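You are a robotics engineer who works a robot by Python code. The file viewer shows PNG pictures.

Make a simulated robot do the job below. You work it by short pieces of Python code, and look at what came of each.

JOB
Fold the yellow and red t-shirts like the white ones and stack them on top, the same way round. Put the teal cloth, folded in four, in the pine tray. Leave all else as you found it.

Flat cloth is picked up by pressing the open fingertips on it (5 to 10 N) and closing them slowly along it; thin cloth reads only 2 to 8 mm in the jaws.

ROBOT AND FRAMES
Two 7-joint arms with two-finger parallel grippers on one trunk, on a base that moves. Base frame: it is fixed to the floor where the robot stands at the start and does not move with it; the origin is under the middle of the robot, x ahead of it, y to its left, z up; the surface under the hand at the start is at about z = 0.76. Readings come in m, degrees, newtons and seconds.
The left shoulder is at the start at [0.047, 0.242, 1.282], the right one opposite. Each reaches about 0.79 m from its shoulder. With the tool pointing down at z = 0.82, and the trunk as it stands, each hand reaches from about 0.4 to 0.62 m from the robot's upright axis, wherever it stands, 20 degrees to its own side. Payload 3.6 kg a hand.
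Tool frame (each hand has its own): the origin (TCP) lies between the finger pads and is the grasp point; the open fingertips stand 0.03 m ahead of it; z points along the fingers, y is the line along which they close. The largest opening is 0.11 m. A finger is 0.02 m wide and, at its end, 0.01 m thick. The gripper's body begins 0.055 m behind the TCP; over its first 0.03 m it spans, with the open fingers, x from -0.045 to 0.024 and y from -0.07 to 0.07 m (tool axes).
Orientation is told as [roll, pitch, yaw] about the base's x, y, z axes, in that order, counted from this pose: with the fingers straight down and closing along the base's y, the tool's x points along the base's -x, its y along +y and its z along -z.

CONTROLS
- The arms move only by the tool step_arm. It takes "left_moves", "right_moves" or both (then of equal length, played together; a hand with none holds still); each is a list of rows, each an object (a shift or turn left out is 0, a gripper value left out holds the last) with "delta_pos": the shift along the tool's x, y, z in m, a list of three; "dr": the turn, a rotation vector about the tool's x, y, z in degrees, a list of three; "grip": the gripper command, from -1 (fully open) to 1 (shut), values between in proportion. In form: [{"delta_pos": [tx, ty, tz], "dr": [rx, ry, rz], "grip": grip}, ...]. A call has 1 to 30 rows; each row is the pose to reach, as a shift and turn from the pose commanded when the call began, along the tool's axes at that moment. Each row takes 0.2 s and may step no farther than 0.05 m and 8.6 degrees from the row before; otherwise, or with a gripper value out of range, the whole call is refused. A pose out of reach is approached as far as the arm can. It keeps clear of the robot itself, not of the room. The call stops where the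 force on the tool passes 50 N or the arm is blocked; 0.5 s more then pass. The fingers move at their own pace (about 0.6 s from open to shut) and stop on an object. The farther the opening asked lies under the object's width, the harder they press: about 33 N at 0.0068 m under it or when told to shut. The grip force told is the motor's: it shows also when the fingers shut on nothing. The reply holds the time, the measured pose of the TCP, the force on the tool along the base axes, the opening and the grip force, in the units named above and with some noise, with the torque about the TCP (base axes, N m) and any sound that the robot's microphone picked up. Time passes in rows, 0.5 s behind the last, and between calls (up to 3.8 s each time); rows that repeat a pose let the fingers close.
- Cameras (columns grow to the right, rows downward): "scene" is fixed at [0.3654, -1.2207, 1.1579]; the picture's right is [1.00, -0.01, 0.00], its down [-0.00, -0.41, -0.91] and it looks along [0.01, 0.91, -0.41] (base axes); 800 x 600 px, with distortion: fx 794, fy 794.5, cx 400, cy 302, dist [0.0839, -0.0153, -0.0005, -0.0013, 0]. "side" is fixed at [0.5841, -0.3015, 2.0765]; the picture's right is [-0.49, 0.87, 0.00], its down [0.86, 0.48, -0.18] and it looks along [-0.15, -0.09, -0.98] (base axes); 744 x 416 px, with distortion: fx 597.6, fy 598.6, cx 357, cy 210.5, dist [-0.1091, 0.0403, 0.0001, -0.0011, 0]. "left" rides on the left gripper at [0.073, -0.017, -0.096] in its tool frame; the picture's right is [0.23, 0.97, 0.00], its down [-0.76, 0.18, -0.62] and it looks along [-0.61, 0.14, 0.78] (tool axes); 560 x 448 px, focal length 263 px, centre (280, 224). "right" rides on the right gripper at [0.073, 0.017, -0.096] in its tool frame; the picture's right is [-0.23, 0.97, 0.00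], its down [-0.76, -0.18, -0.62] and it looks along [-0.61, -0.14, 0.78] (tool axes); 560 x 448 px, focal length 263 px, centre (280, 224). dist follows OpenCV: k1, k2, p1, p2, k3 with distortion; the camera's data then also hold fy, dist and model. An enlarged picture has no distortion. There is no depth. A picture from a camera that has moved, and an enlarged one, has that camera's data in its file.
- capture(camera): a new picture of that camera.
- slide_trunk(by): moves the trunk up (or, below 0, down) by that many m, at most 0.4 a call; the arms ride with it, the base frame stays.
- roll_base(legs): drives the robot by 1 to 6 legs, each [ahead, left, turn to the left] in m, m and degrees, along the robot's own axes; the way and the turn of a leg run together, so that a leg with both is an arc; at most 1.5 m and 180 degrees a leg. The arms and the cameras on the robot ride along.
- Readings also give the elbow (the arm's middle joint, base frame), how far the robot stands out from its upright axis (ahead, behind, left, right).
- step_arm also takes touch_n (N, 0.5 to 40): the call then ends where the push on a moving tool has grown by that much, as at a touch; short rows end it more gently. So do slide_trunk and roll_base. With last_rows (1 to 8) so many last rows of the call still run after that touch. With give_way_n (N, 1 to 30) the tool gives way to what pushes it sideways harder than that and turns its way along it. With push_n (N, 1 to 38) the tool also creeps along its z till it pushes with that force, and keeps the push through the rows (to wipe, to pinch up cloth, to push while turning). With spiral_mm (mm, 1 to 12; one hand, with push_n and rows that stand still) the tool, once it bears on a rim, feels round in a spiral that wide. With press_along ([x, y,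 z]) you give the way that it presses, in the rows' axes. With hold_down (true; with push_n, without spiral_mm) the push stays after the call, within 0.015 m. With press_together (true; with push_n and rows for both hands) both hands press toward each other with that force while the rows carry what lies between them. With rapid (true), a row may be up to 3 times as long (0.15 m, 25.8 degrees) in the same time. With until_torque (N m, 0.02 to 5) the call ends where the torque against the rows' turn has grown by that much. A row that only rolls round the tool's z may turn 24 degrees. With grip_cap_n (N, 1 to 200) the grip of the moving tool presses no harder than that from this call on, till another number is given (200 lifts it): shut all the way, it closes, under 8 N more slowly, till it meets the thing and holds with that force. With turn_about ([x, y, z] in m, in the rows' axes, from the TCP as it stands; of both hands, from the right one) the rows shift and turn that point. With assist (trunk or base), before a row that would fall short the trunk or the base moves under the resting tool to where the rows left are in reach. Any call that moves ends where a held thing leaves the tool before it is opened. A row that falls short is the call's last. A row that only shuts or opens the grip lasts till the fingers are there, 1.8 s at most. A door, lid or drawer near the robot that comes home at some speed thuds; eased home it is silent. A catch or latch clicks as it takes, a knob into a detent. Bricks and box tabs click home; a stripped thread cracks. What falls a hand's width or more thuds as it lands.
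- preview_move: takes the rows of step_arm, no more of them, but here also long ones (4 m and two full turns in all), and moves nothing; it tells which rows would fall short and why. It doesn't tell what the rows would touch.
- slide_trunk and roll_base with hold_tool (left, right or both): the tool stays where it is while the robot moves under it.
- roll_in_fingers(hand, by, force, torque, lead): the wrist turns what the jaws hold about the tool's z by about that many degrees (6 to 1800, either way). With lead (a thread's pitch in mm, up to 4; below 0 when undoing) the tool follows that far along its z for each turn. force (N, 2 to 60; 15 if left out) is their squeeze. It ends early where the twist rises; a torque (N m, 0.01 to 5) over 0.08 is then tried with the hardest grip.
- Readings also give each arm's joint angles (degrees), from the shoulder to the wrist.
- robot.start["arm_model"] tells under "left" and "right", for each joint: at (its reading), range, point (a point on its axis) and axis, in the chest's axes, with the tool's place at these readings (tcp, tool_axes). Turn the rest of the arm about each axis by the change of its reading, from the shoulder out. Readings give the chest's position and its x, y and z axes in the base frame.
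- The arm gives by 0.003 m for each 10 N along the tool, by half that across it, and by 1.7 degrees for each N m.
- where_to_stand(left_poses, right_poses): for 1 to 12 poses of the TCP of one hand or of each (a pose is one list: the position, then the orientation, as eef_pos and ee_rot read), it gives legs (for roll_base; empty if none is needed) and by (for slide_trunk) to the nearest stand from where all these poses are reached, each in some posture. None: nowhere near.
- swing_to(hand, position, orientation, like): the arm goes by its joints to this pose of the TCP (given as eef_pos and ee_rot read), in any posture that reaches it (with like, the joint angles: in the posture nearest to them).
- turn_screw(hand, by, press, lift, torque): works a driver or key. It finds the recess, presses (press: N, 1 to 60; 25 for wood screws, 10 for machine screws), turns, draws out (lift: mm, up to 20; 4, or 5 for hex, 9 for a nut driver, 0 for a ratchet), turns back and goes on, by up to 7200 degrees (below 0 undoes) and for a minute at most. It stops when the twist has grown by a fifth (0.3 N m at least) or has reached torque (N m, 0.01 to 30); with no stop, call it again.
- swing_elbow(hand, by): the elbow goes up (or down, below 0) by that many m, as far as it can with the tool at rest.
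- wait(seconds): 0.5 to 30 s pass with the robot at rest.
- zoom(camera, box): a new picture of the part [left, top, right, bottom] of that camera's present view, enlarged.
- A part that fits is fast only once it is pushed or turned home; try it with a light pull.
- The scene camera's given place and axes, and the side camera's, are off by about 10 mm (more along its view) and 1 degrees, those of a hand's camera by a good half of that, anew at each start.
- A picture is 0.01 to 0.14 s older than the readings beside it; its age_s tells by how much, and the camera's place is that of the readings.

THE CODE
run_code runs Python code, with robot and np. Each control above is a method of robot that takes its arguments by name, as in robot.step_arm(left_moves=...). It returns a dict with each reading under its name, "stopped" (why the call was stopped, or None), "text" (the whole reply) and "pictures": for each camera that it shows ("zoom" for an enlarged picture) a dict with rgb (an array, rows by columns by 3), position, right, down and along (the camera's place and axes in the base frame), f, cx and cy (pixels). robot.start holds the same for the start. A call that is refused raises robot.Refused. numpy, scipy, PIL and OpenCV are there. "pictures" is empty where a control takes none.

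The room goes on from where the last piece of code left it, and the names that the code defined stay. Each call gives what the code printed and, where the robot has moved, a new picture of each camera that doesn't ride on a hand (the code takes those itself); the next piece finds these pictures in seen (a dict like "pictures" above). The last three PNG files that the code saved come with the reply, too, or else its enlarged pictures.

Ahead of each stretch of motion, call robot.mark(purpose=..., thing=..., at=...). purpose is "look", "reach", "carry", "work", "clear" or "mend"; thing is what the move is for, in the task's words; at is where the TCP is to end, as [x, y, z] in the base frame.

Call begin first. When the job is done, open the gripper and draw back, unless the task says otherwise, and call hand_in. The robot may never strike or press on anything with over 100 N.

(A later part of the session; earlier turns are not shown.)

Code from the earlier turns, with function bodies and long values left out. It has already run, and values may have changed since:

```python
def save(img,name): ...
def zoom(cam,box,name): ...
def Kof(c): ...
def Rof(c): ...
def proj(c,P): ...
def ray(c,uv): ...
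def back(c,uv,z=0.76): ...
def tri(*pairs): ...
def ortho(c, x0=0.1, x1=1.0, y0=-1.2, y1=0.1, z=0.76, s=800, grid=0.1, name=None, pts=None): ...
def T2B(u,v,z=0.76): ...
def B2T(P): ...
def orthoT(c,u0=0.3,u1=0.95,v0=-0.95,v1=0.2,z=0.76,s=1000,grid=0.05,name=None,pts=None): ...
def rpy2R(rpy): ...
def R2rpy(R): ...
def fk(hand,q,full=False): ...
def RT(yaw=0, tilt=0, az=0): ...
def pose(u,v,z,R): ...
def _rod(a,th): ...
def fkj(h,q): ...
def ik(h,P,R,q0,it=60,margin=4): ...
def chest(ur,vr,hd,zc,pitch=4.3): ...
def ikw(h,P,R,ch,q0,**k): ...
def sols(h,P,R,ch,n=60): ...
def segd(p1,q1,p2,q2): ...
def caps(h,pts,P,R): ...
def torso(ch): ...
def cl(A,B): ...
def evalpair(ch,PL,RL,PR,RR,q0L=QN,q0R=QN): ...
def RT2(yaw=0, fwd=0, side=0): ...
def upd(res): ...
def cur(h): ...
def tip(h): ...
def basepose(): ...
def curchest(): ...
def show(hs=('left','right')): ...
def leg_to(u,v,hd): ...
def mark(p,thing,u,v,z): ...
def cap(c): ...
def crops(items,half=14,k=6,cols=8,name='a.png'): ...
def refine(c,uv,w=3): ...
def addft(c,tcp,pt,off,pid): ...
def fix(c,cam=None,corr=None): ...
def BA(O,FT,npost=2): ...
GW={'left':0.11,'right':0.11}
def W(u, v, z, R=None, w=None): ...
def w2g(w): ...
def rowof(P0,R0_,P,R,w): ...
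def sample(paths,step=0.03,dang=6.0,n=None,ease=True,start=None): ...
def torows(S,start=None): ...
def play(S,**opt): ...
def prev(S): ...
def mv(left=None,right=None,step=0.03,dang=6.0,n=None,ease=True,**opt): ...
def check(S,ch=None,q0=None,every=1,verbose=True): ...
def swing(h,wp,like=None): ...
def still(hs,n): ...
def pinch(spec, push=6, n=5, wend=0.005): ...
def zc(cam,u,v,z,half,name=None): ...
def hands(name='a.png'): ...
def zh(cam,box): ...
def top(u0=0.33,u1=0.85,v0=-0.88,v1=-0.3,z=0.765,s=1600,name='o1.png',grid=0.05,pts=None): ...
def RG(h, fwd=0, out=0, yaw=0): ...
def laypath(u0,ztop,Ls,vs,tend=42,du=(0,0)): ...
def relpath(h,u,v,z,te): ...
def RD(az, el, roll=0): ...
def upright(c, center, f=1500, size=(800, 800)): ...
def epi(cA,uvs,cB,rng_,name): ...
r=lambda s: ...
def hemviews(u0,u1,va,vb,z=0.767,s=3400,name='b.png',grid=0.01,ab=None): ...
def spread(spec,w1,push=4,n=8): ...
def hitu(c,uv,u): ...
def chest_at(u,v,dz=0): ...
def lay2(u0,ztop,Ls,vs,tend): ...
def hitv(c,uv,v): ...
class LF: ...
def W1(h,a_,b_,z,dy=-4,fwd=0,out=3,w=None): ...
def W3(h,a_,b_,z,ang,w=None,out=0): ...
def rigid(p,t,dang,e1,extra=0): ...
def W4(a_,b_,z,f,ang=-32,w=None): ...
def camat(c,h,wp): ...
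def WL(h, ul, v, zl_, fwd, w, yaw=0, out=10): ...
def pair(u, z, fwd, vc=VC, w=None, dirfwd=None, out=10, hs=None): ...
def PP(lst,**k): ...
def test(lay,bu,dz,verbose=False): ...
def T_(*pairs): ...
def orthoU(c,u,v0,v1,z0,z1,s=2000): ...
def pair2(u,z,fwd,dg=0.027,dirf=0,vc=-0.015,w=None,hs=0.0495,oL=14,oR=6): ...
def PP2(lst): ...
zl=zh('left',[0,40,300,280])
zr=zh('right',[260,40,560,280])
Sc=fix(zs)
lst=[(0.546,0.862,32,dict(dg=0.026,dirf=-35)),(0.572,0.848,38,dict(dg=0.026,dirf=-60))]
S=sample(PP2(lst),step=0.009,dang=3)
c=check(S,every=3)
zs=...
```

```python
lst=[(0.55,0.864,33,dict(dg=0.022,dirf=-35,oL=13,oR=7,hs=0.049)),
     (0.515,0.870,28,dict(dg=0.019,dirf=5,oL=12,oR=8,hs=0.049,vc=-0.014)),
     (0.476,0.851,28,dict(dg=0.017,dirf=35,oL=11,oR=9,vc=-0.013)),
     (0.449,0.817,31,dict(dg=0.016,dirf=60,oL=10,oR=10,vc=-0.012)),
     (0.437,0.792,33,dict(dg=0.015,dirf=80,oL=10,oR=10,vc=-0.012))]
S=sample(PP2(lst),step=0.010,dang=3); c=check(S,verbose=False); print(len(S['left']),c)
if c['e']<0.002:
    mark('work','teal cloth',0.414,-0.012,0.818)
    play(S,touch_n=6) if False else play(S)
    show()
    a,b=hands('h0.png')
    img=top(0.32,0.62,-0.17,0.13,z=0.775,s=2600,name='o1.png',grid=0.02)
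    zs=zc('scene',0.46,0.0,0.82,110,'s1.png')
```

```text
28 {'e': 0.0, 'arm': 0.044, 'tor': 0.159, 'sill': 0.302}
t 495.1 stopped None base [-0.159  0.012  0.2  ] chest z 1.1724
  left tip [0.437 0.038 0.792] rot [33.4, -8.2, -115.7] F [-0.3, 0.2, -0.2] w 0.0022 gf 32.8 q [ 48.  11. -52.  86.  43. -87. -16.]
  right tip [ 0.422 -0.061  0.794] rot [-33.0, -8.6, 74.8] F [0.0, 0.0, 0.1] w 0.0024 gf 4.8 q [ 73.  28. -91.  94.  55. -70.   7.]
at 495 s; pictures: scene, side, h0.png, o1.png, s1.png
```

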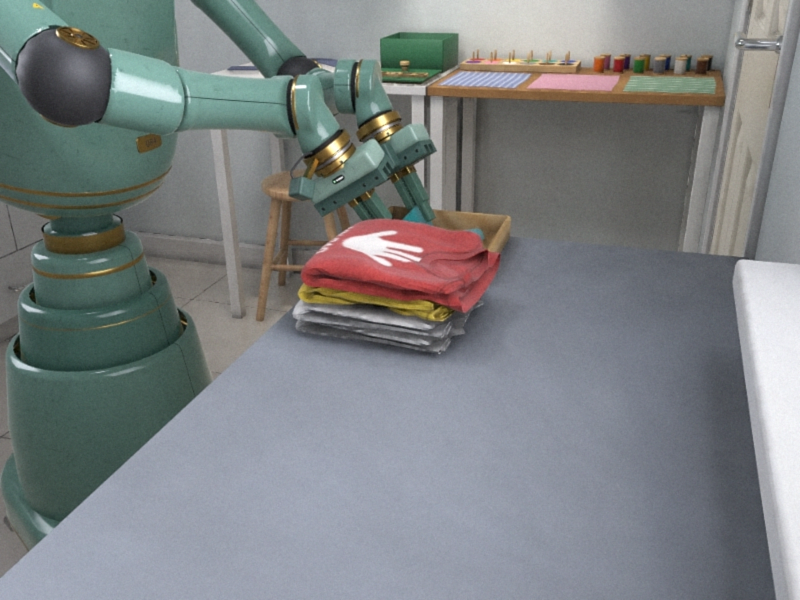

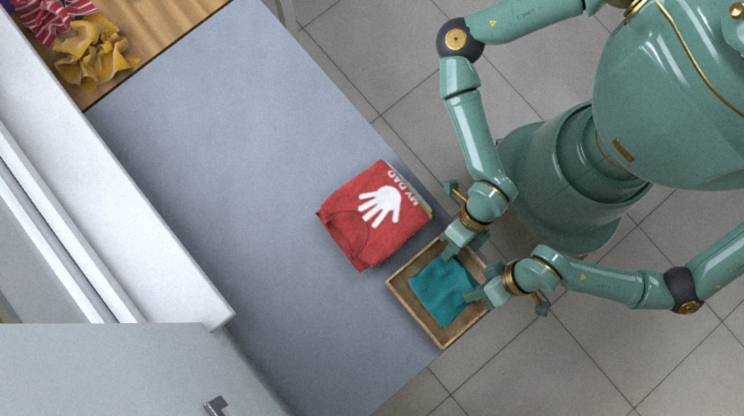

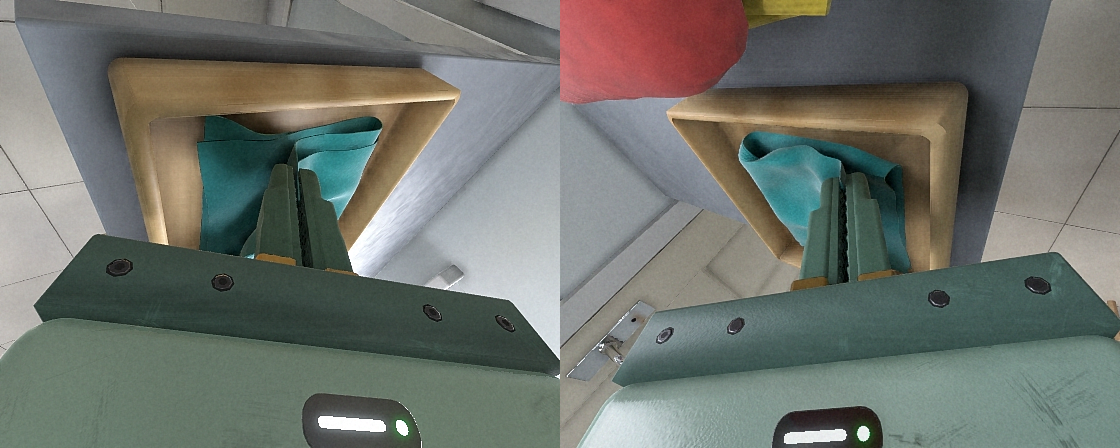

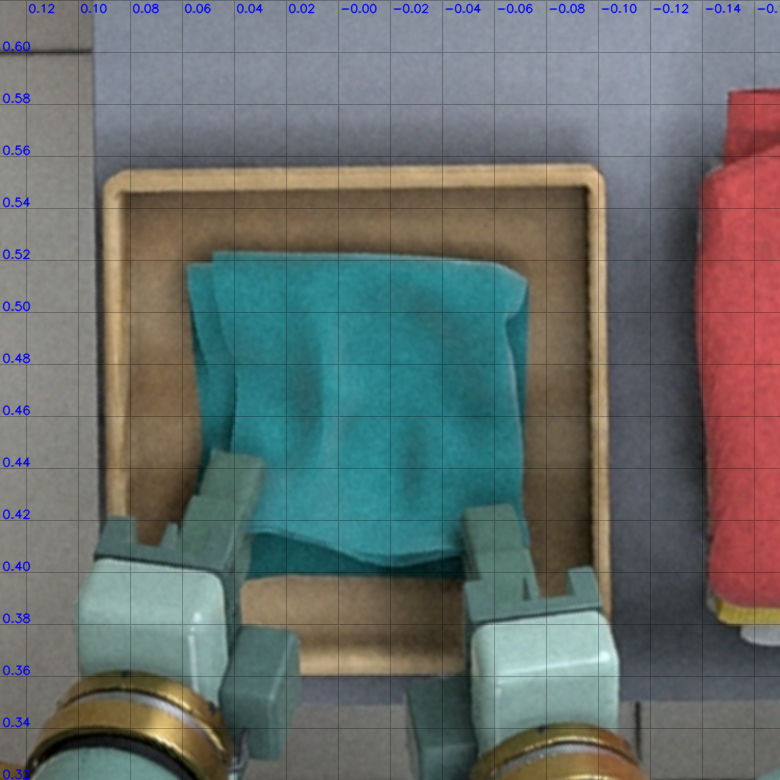

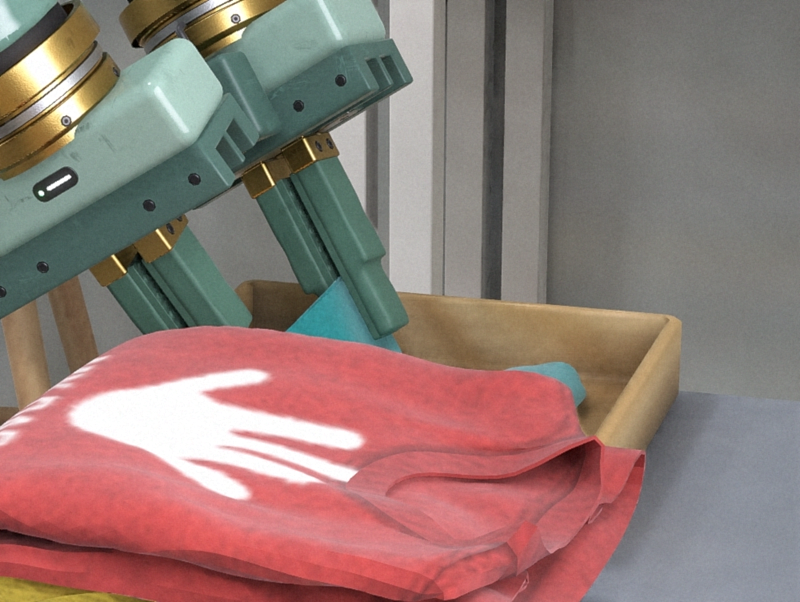

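```python
def wp(h,u,z,fwd,w,v): return W(u,v,z,RG(h,fwd,10),w)
Lp=[wp('left',0.434,0.791,33,0.016,0.038),wp('left',0.416,0.800,34,0.016,0.038),wp('left',0.393,0.826,35,0.016,0.040),wp('left',0.34,0.885,35,0.04,0.065),wp('left',0.27,0.93,35,0.07,0.12)]
Rp=[wp('right',0.421,0.794,33,0.016,-0.061),wp('right',0.408,0.805,34,0.016,-0.061),wp('right',0.389,0.831,35,0.016,-0.061),wp('right',0.335,0.89,35,0.04,-0.068),wp('right',0.27,0.93,35,0.07,-0.10)]
S1=sample({'left':Lp[:1],'right':Rp[:1]},n=3,ease=False)
for h in S1: S1[h]=[(P,R,0.016) for P,R,w in S1[h]]
st={'left':Lp[0],'right':Rp[0]}
g0=dict(GW); GW['left']=GW['right']=0.016
S2=sample({'left':Lp[1:3],'right':Rp[1:3]},n=7,ease=False,start=st)
S3=sample({'left':Lp[3:],'right':Rp[3:]},n=10,ease=False,start={'left':Lp[2],'right':Rp[2]})
GW.update(g0)
# smooth the speed over the whole draw-back
S={h:S1[h]+S2[h]+S3[h] for h in S1}
c=check(S,verbose=False); print(len(S['left']),c)
for h in S: print(h,[tuple(np.round(B2T(P+0.03*R[:,2])[[0,2]],3)) for P,R,w in S[h]])
if c['e']<0.002 and c['tor']>0.02:
    mark('clear','teal cloth',0.253,0.01,0.955)
    play(S); show()
    a,b=hands('h0.png')
    img=top(0.32,0.62,-0.17,0.13,z=0.778,s=2600,name='o1.png',grid=0.02)
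    zs=zc('scene',0.46,0.0,0.82,110,'s1.png')
```

```text
20 {'e': 0.006, 'arm': 0.044, 'tor': 0.062, 'sill': 0.444}
left [(np.float64(0.436), np.float64(0.792)), (np.float64(0.435), np.float64(0.791)), (np.float64(0.434), np.float64(0.791)), (np.float64(0.427), np.float64(0.794)), (np.float64(0.42), np.float64(0.798)), (np.float64(0.414), np.float64(0.802)), (np.float64(0.408), np.float64(0.807)), (np.float64(0.402), np.float64(0.813)), (np.float64(0.397), np.float64(0.819)), (np.float64(0.393), np.float64(0.826)), (np.float64(0.382), np.float64(0.841)), (np.float64(0.37), np.float64(0.855)), (np.float64(0.359), np.float64(0.868)), (np.float64(0.347), np.float64(0.879)), (np.float64(0.334), np.float64(0.89)), (np.float64(0.322), np.float64(0.899)), (np.float64(0.309), np.float64(0.908)), (np.float64(0.296), np.float64(0.916)), (np.float64(0.283), np.float64(0.924)), (np.float64(0.27), np.float64(0.93))]
right [(np.float64(0.422), np.float64(0.794)), (np.float64(0.421), np.float64(0.794)), (np.float64(0.421), np.float64(0.794)), (np.float64(0.416), np.float64(0.798)), (np.float64(0.411), np.float64(0.802)), (np.float64(0.406), np.float64(0.807)), (np.float64(0.402), np.float64(0.812)), (np.float64(0.397), np.float64(0.818)), (np.float64(0.393), np.float64(0.824)), (np.float64(0.389), np.float64(0.831)), (np.float64(0.377), np.float64(0.846)), (np.float64(0.365), np.float64(0.86)), (np.float64(0.353), np.float64(0.873)), (np.float64(0.341), np.float64(0.885)), (np.float64(0.33), np.float64(0.894)), (np.float64(0.318), np.float64(0.903)), (np.float64(0.306), np.float64(0.911)), (np.float64(0.294), np.float64(0.919)), (np.float64(0.282), np.float64(0.925)), (np.float64(0.27), np.float64(0.93))]
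at 495 s; pictures: none, as the robot has not moved
```

```python
Lp[3]=wp('left',0.35,0.875,33,0.035,0.055); Lp[4]=wp('left',0.305,0.915,30,0.07,0.085)
Rp[3]=wp('right',0.345,0.88,33,0.035,-0.066); Rp[4]=wp('right',0.305,0.915,30,0.07,-0.09)
g0=dict(GW); GW['left']=GW['right']=0.016
S3=sample({'left':Lp[3:],'right':Rp[3:]},n=8,ease=False,start={'left':Lp[2],'right':Rp[2]})
GW.update(g0)
S={h:S1[h]+S2[h]+S3[h] for h in S1}
c=check(S,verbose=False); print(len(S['left']),c); pv=prev(S); print(pv[:300])
if c['tor']>0.02 and 'every row is in reach' in pv:
    mark('clear','teal cloth',0.29,0.0,0.94)
    play(S); show()
    a,b=hands('h0.png')
    img=top(0.32,0.62,-0.17,0.13,z=0.778,s=2600,name='o1.png',grid=0.02)
    zs=zc('scene',0.46,0.0,0.82,110,'s1.png')
```

```text
18 {'e': 0.0, 'arm': 0.044, 'tor': 0.095, 'sill': 0.444}
every row is in reach
t 499.1 stopped None base [-0.159  0.012  0.2  ] chest z 1.1732
  left tip [0.304 0.085 0.915] rot [30.4, -8.5, -115.5] F [0.1, -0.3, -0.1] w 0.0702 gf 0.0 q [  38.   14.  -39.  128.   76. -143.   15.]
  right tip [ 0.304 -0.091  0.915] rot [-30.9, -8.6, 75.0] F [0.2, 0.4, -0.2] w 0.0702 gf 0.0 q [ 82.  41. -87. 131.  75. -98.  28.]
at 499 s; pictures: scene, side, h0.png, o1.png, s1.png
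```

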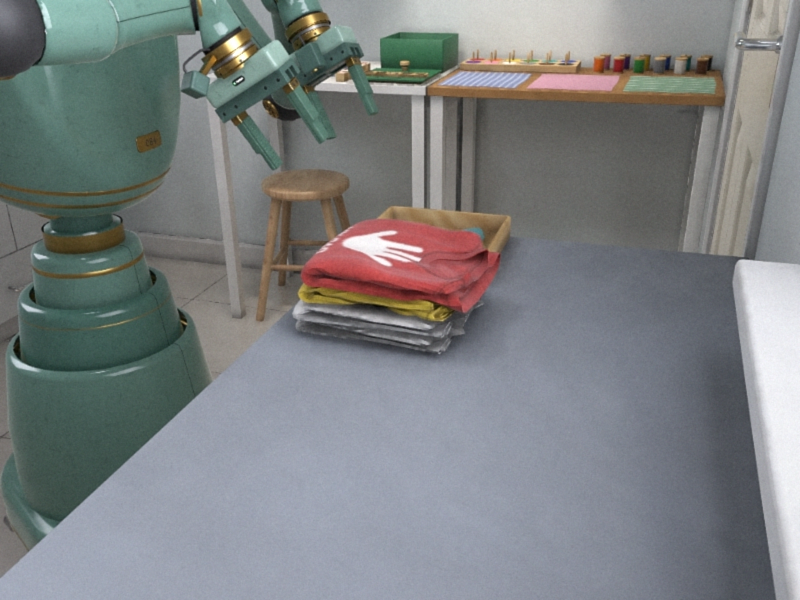

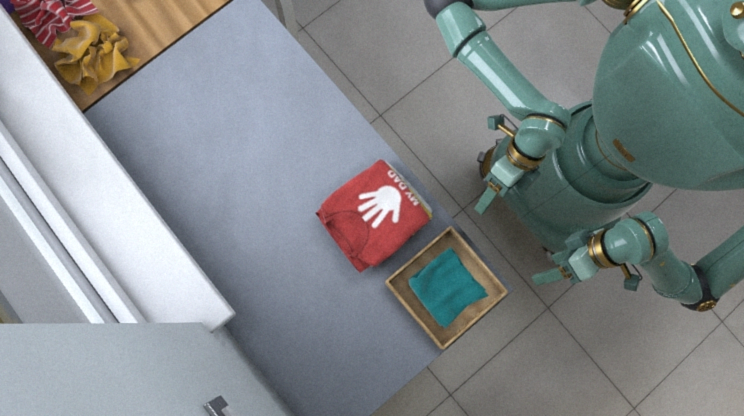

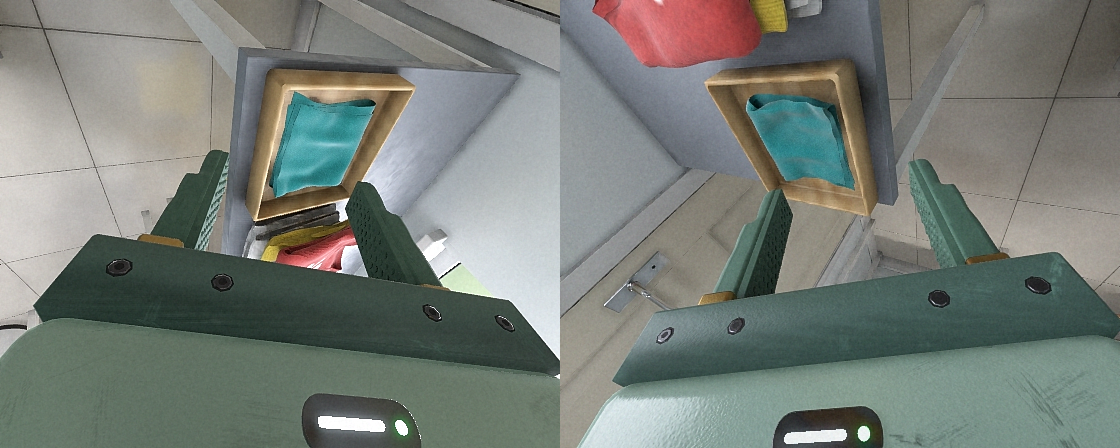

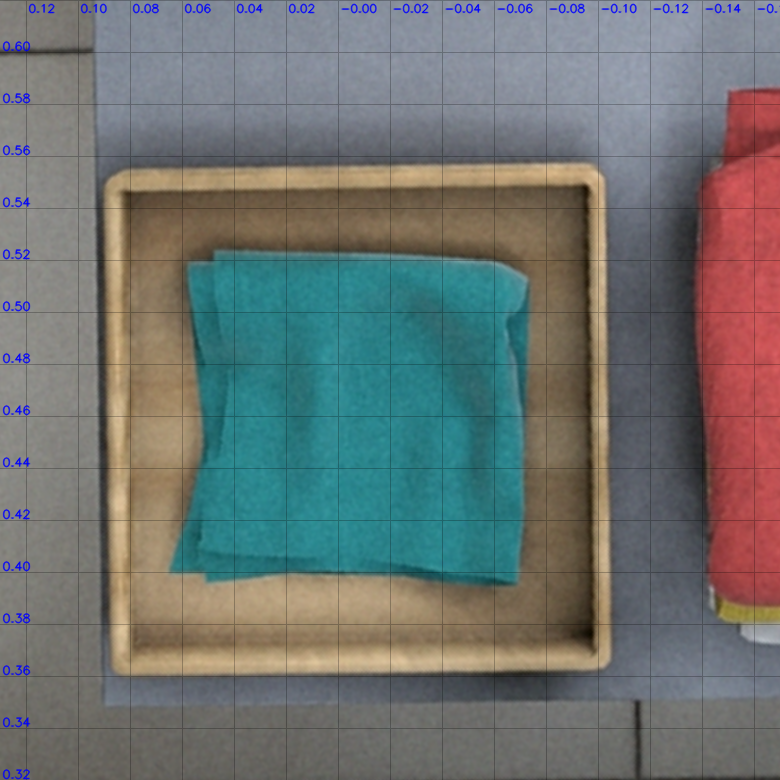

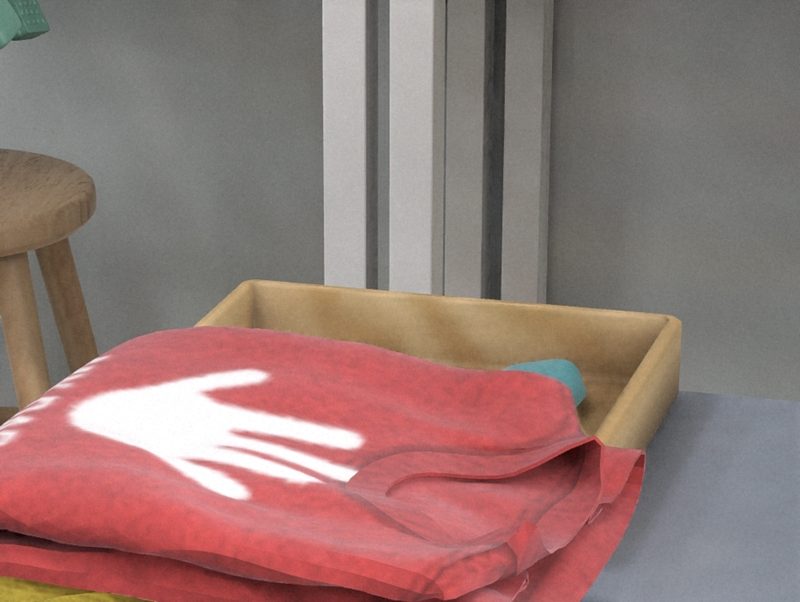

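```python
zl=zh('left',[220,50,420,210]); zr=zh('right',[135,50,335,210])
save(np.hstack([zl['rgb'],zr['rgb']]),'a.png')
s_now=cap('scene')['rgb']; d_now=cap('side')['rgb']
s0=robot.start['pictures']['scene']['rgb']; d0=robot.start['pictures']['side']['rgb']
pad=lambda im:np.pad(im,((0,0),(0,800-im.shape[1]),(0,0)))
save(np.vstack([np.hstack([s0,s_now]),np.hstack([pad(d0),pad(d_now)])]),'o1.png')
z1=zc('scene',0.48,-0.225,0.81,130); im=top(0.33,0.65,-0.38,-0.06,z=0.85,s=1880,name=None,grid=0.05)
h=min(z1['rgb'].shape[0],im.shape[0]); save(np.hstack([z1['rgb'][:h],im[:h]]),'s1.png')
```

```text
at 499 s; pictures: a.png, o1.png, s1.png
```

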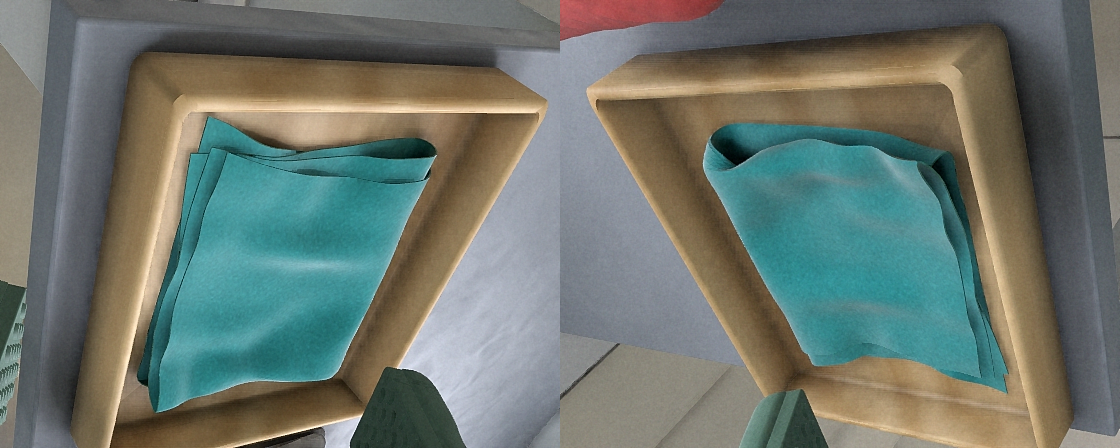

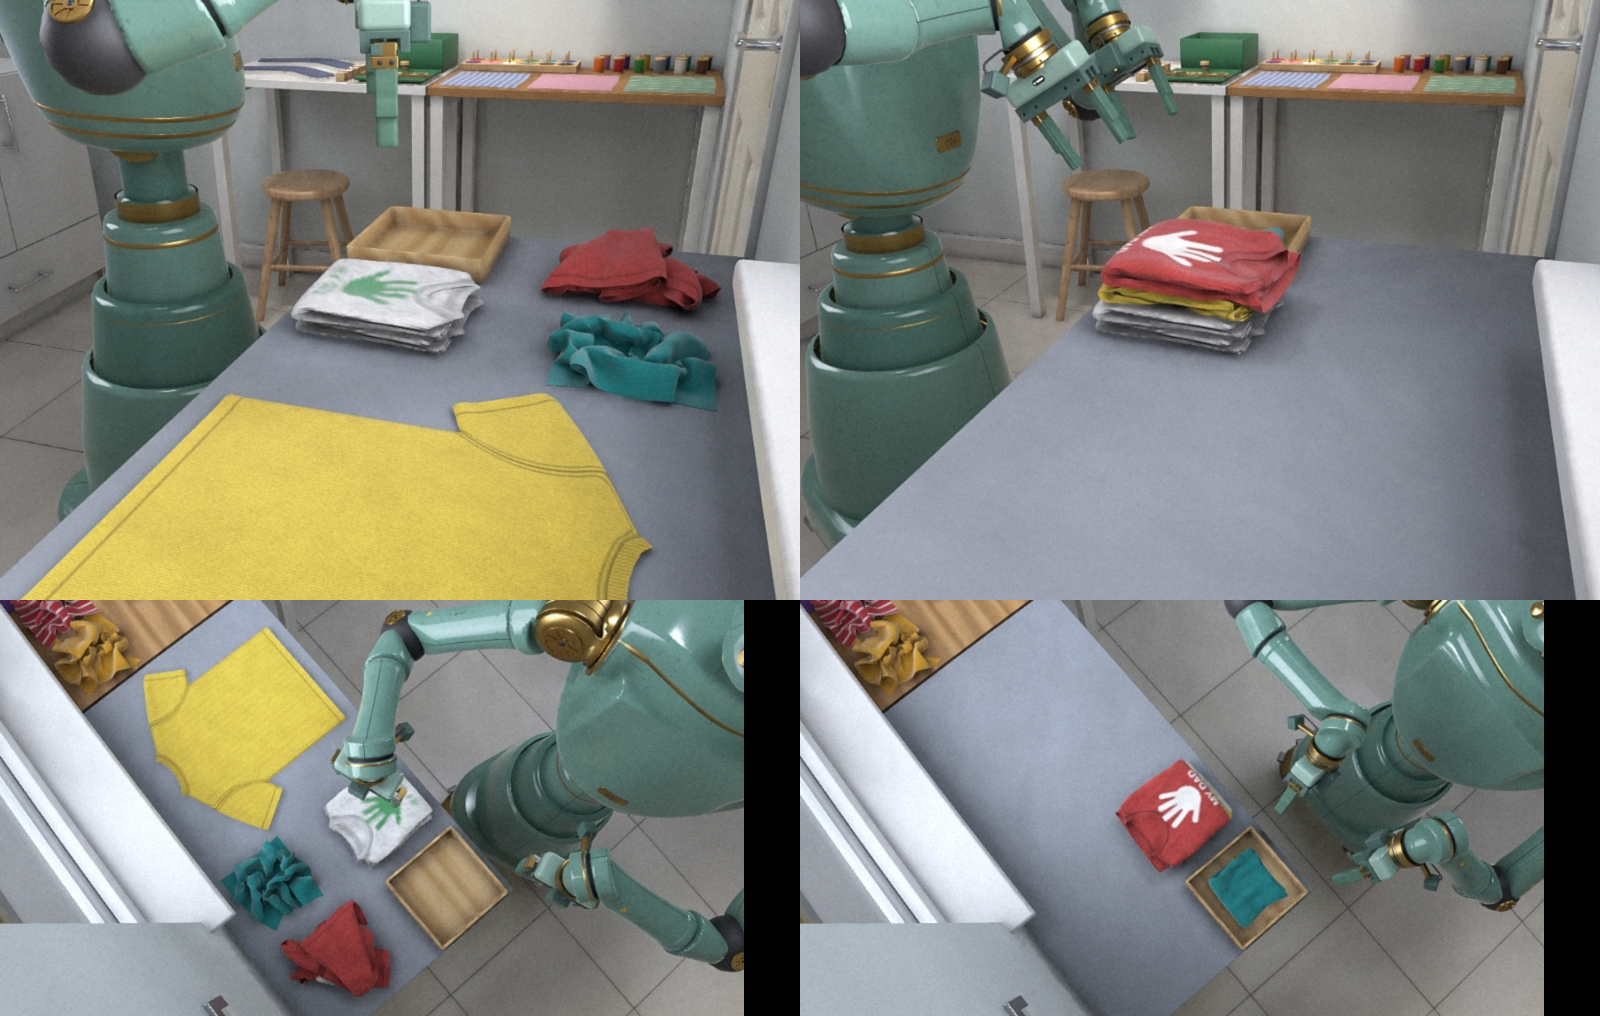

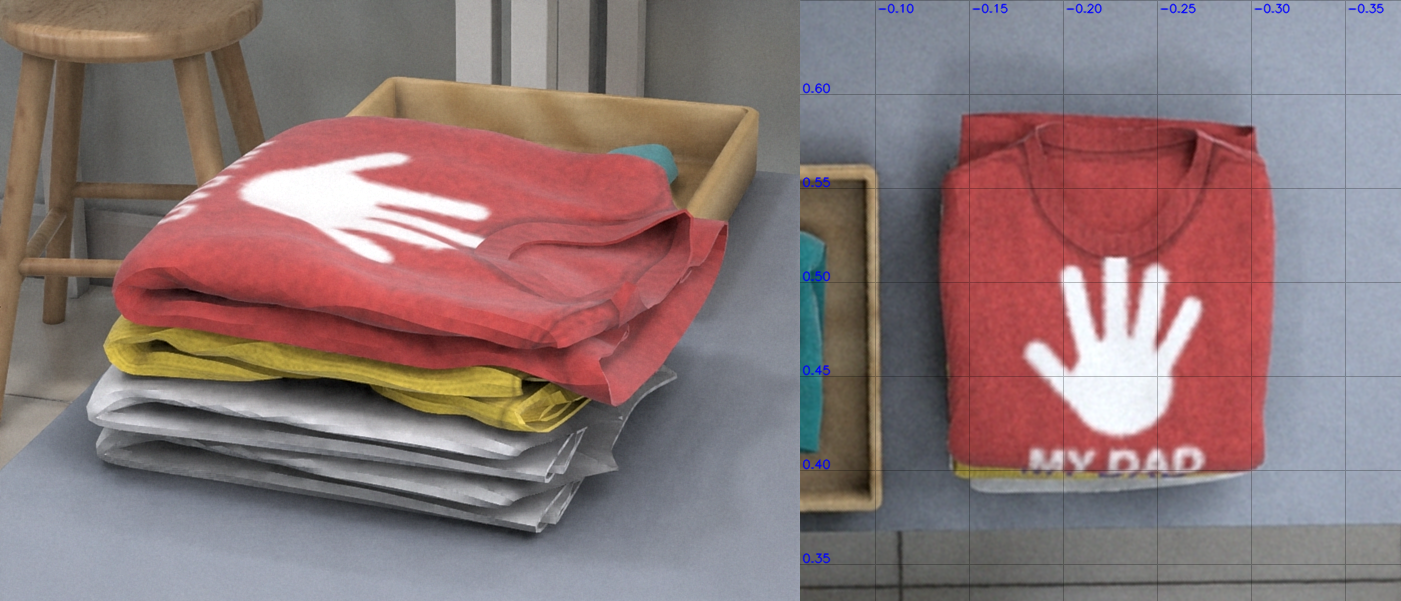

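Request:
hand_in()

```text
Handed in.
```

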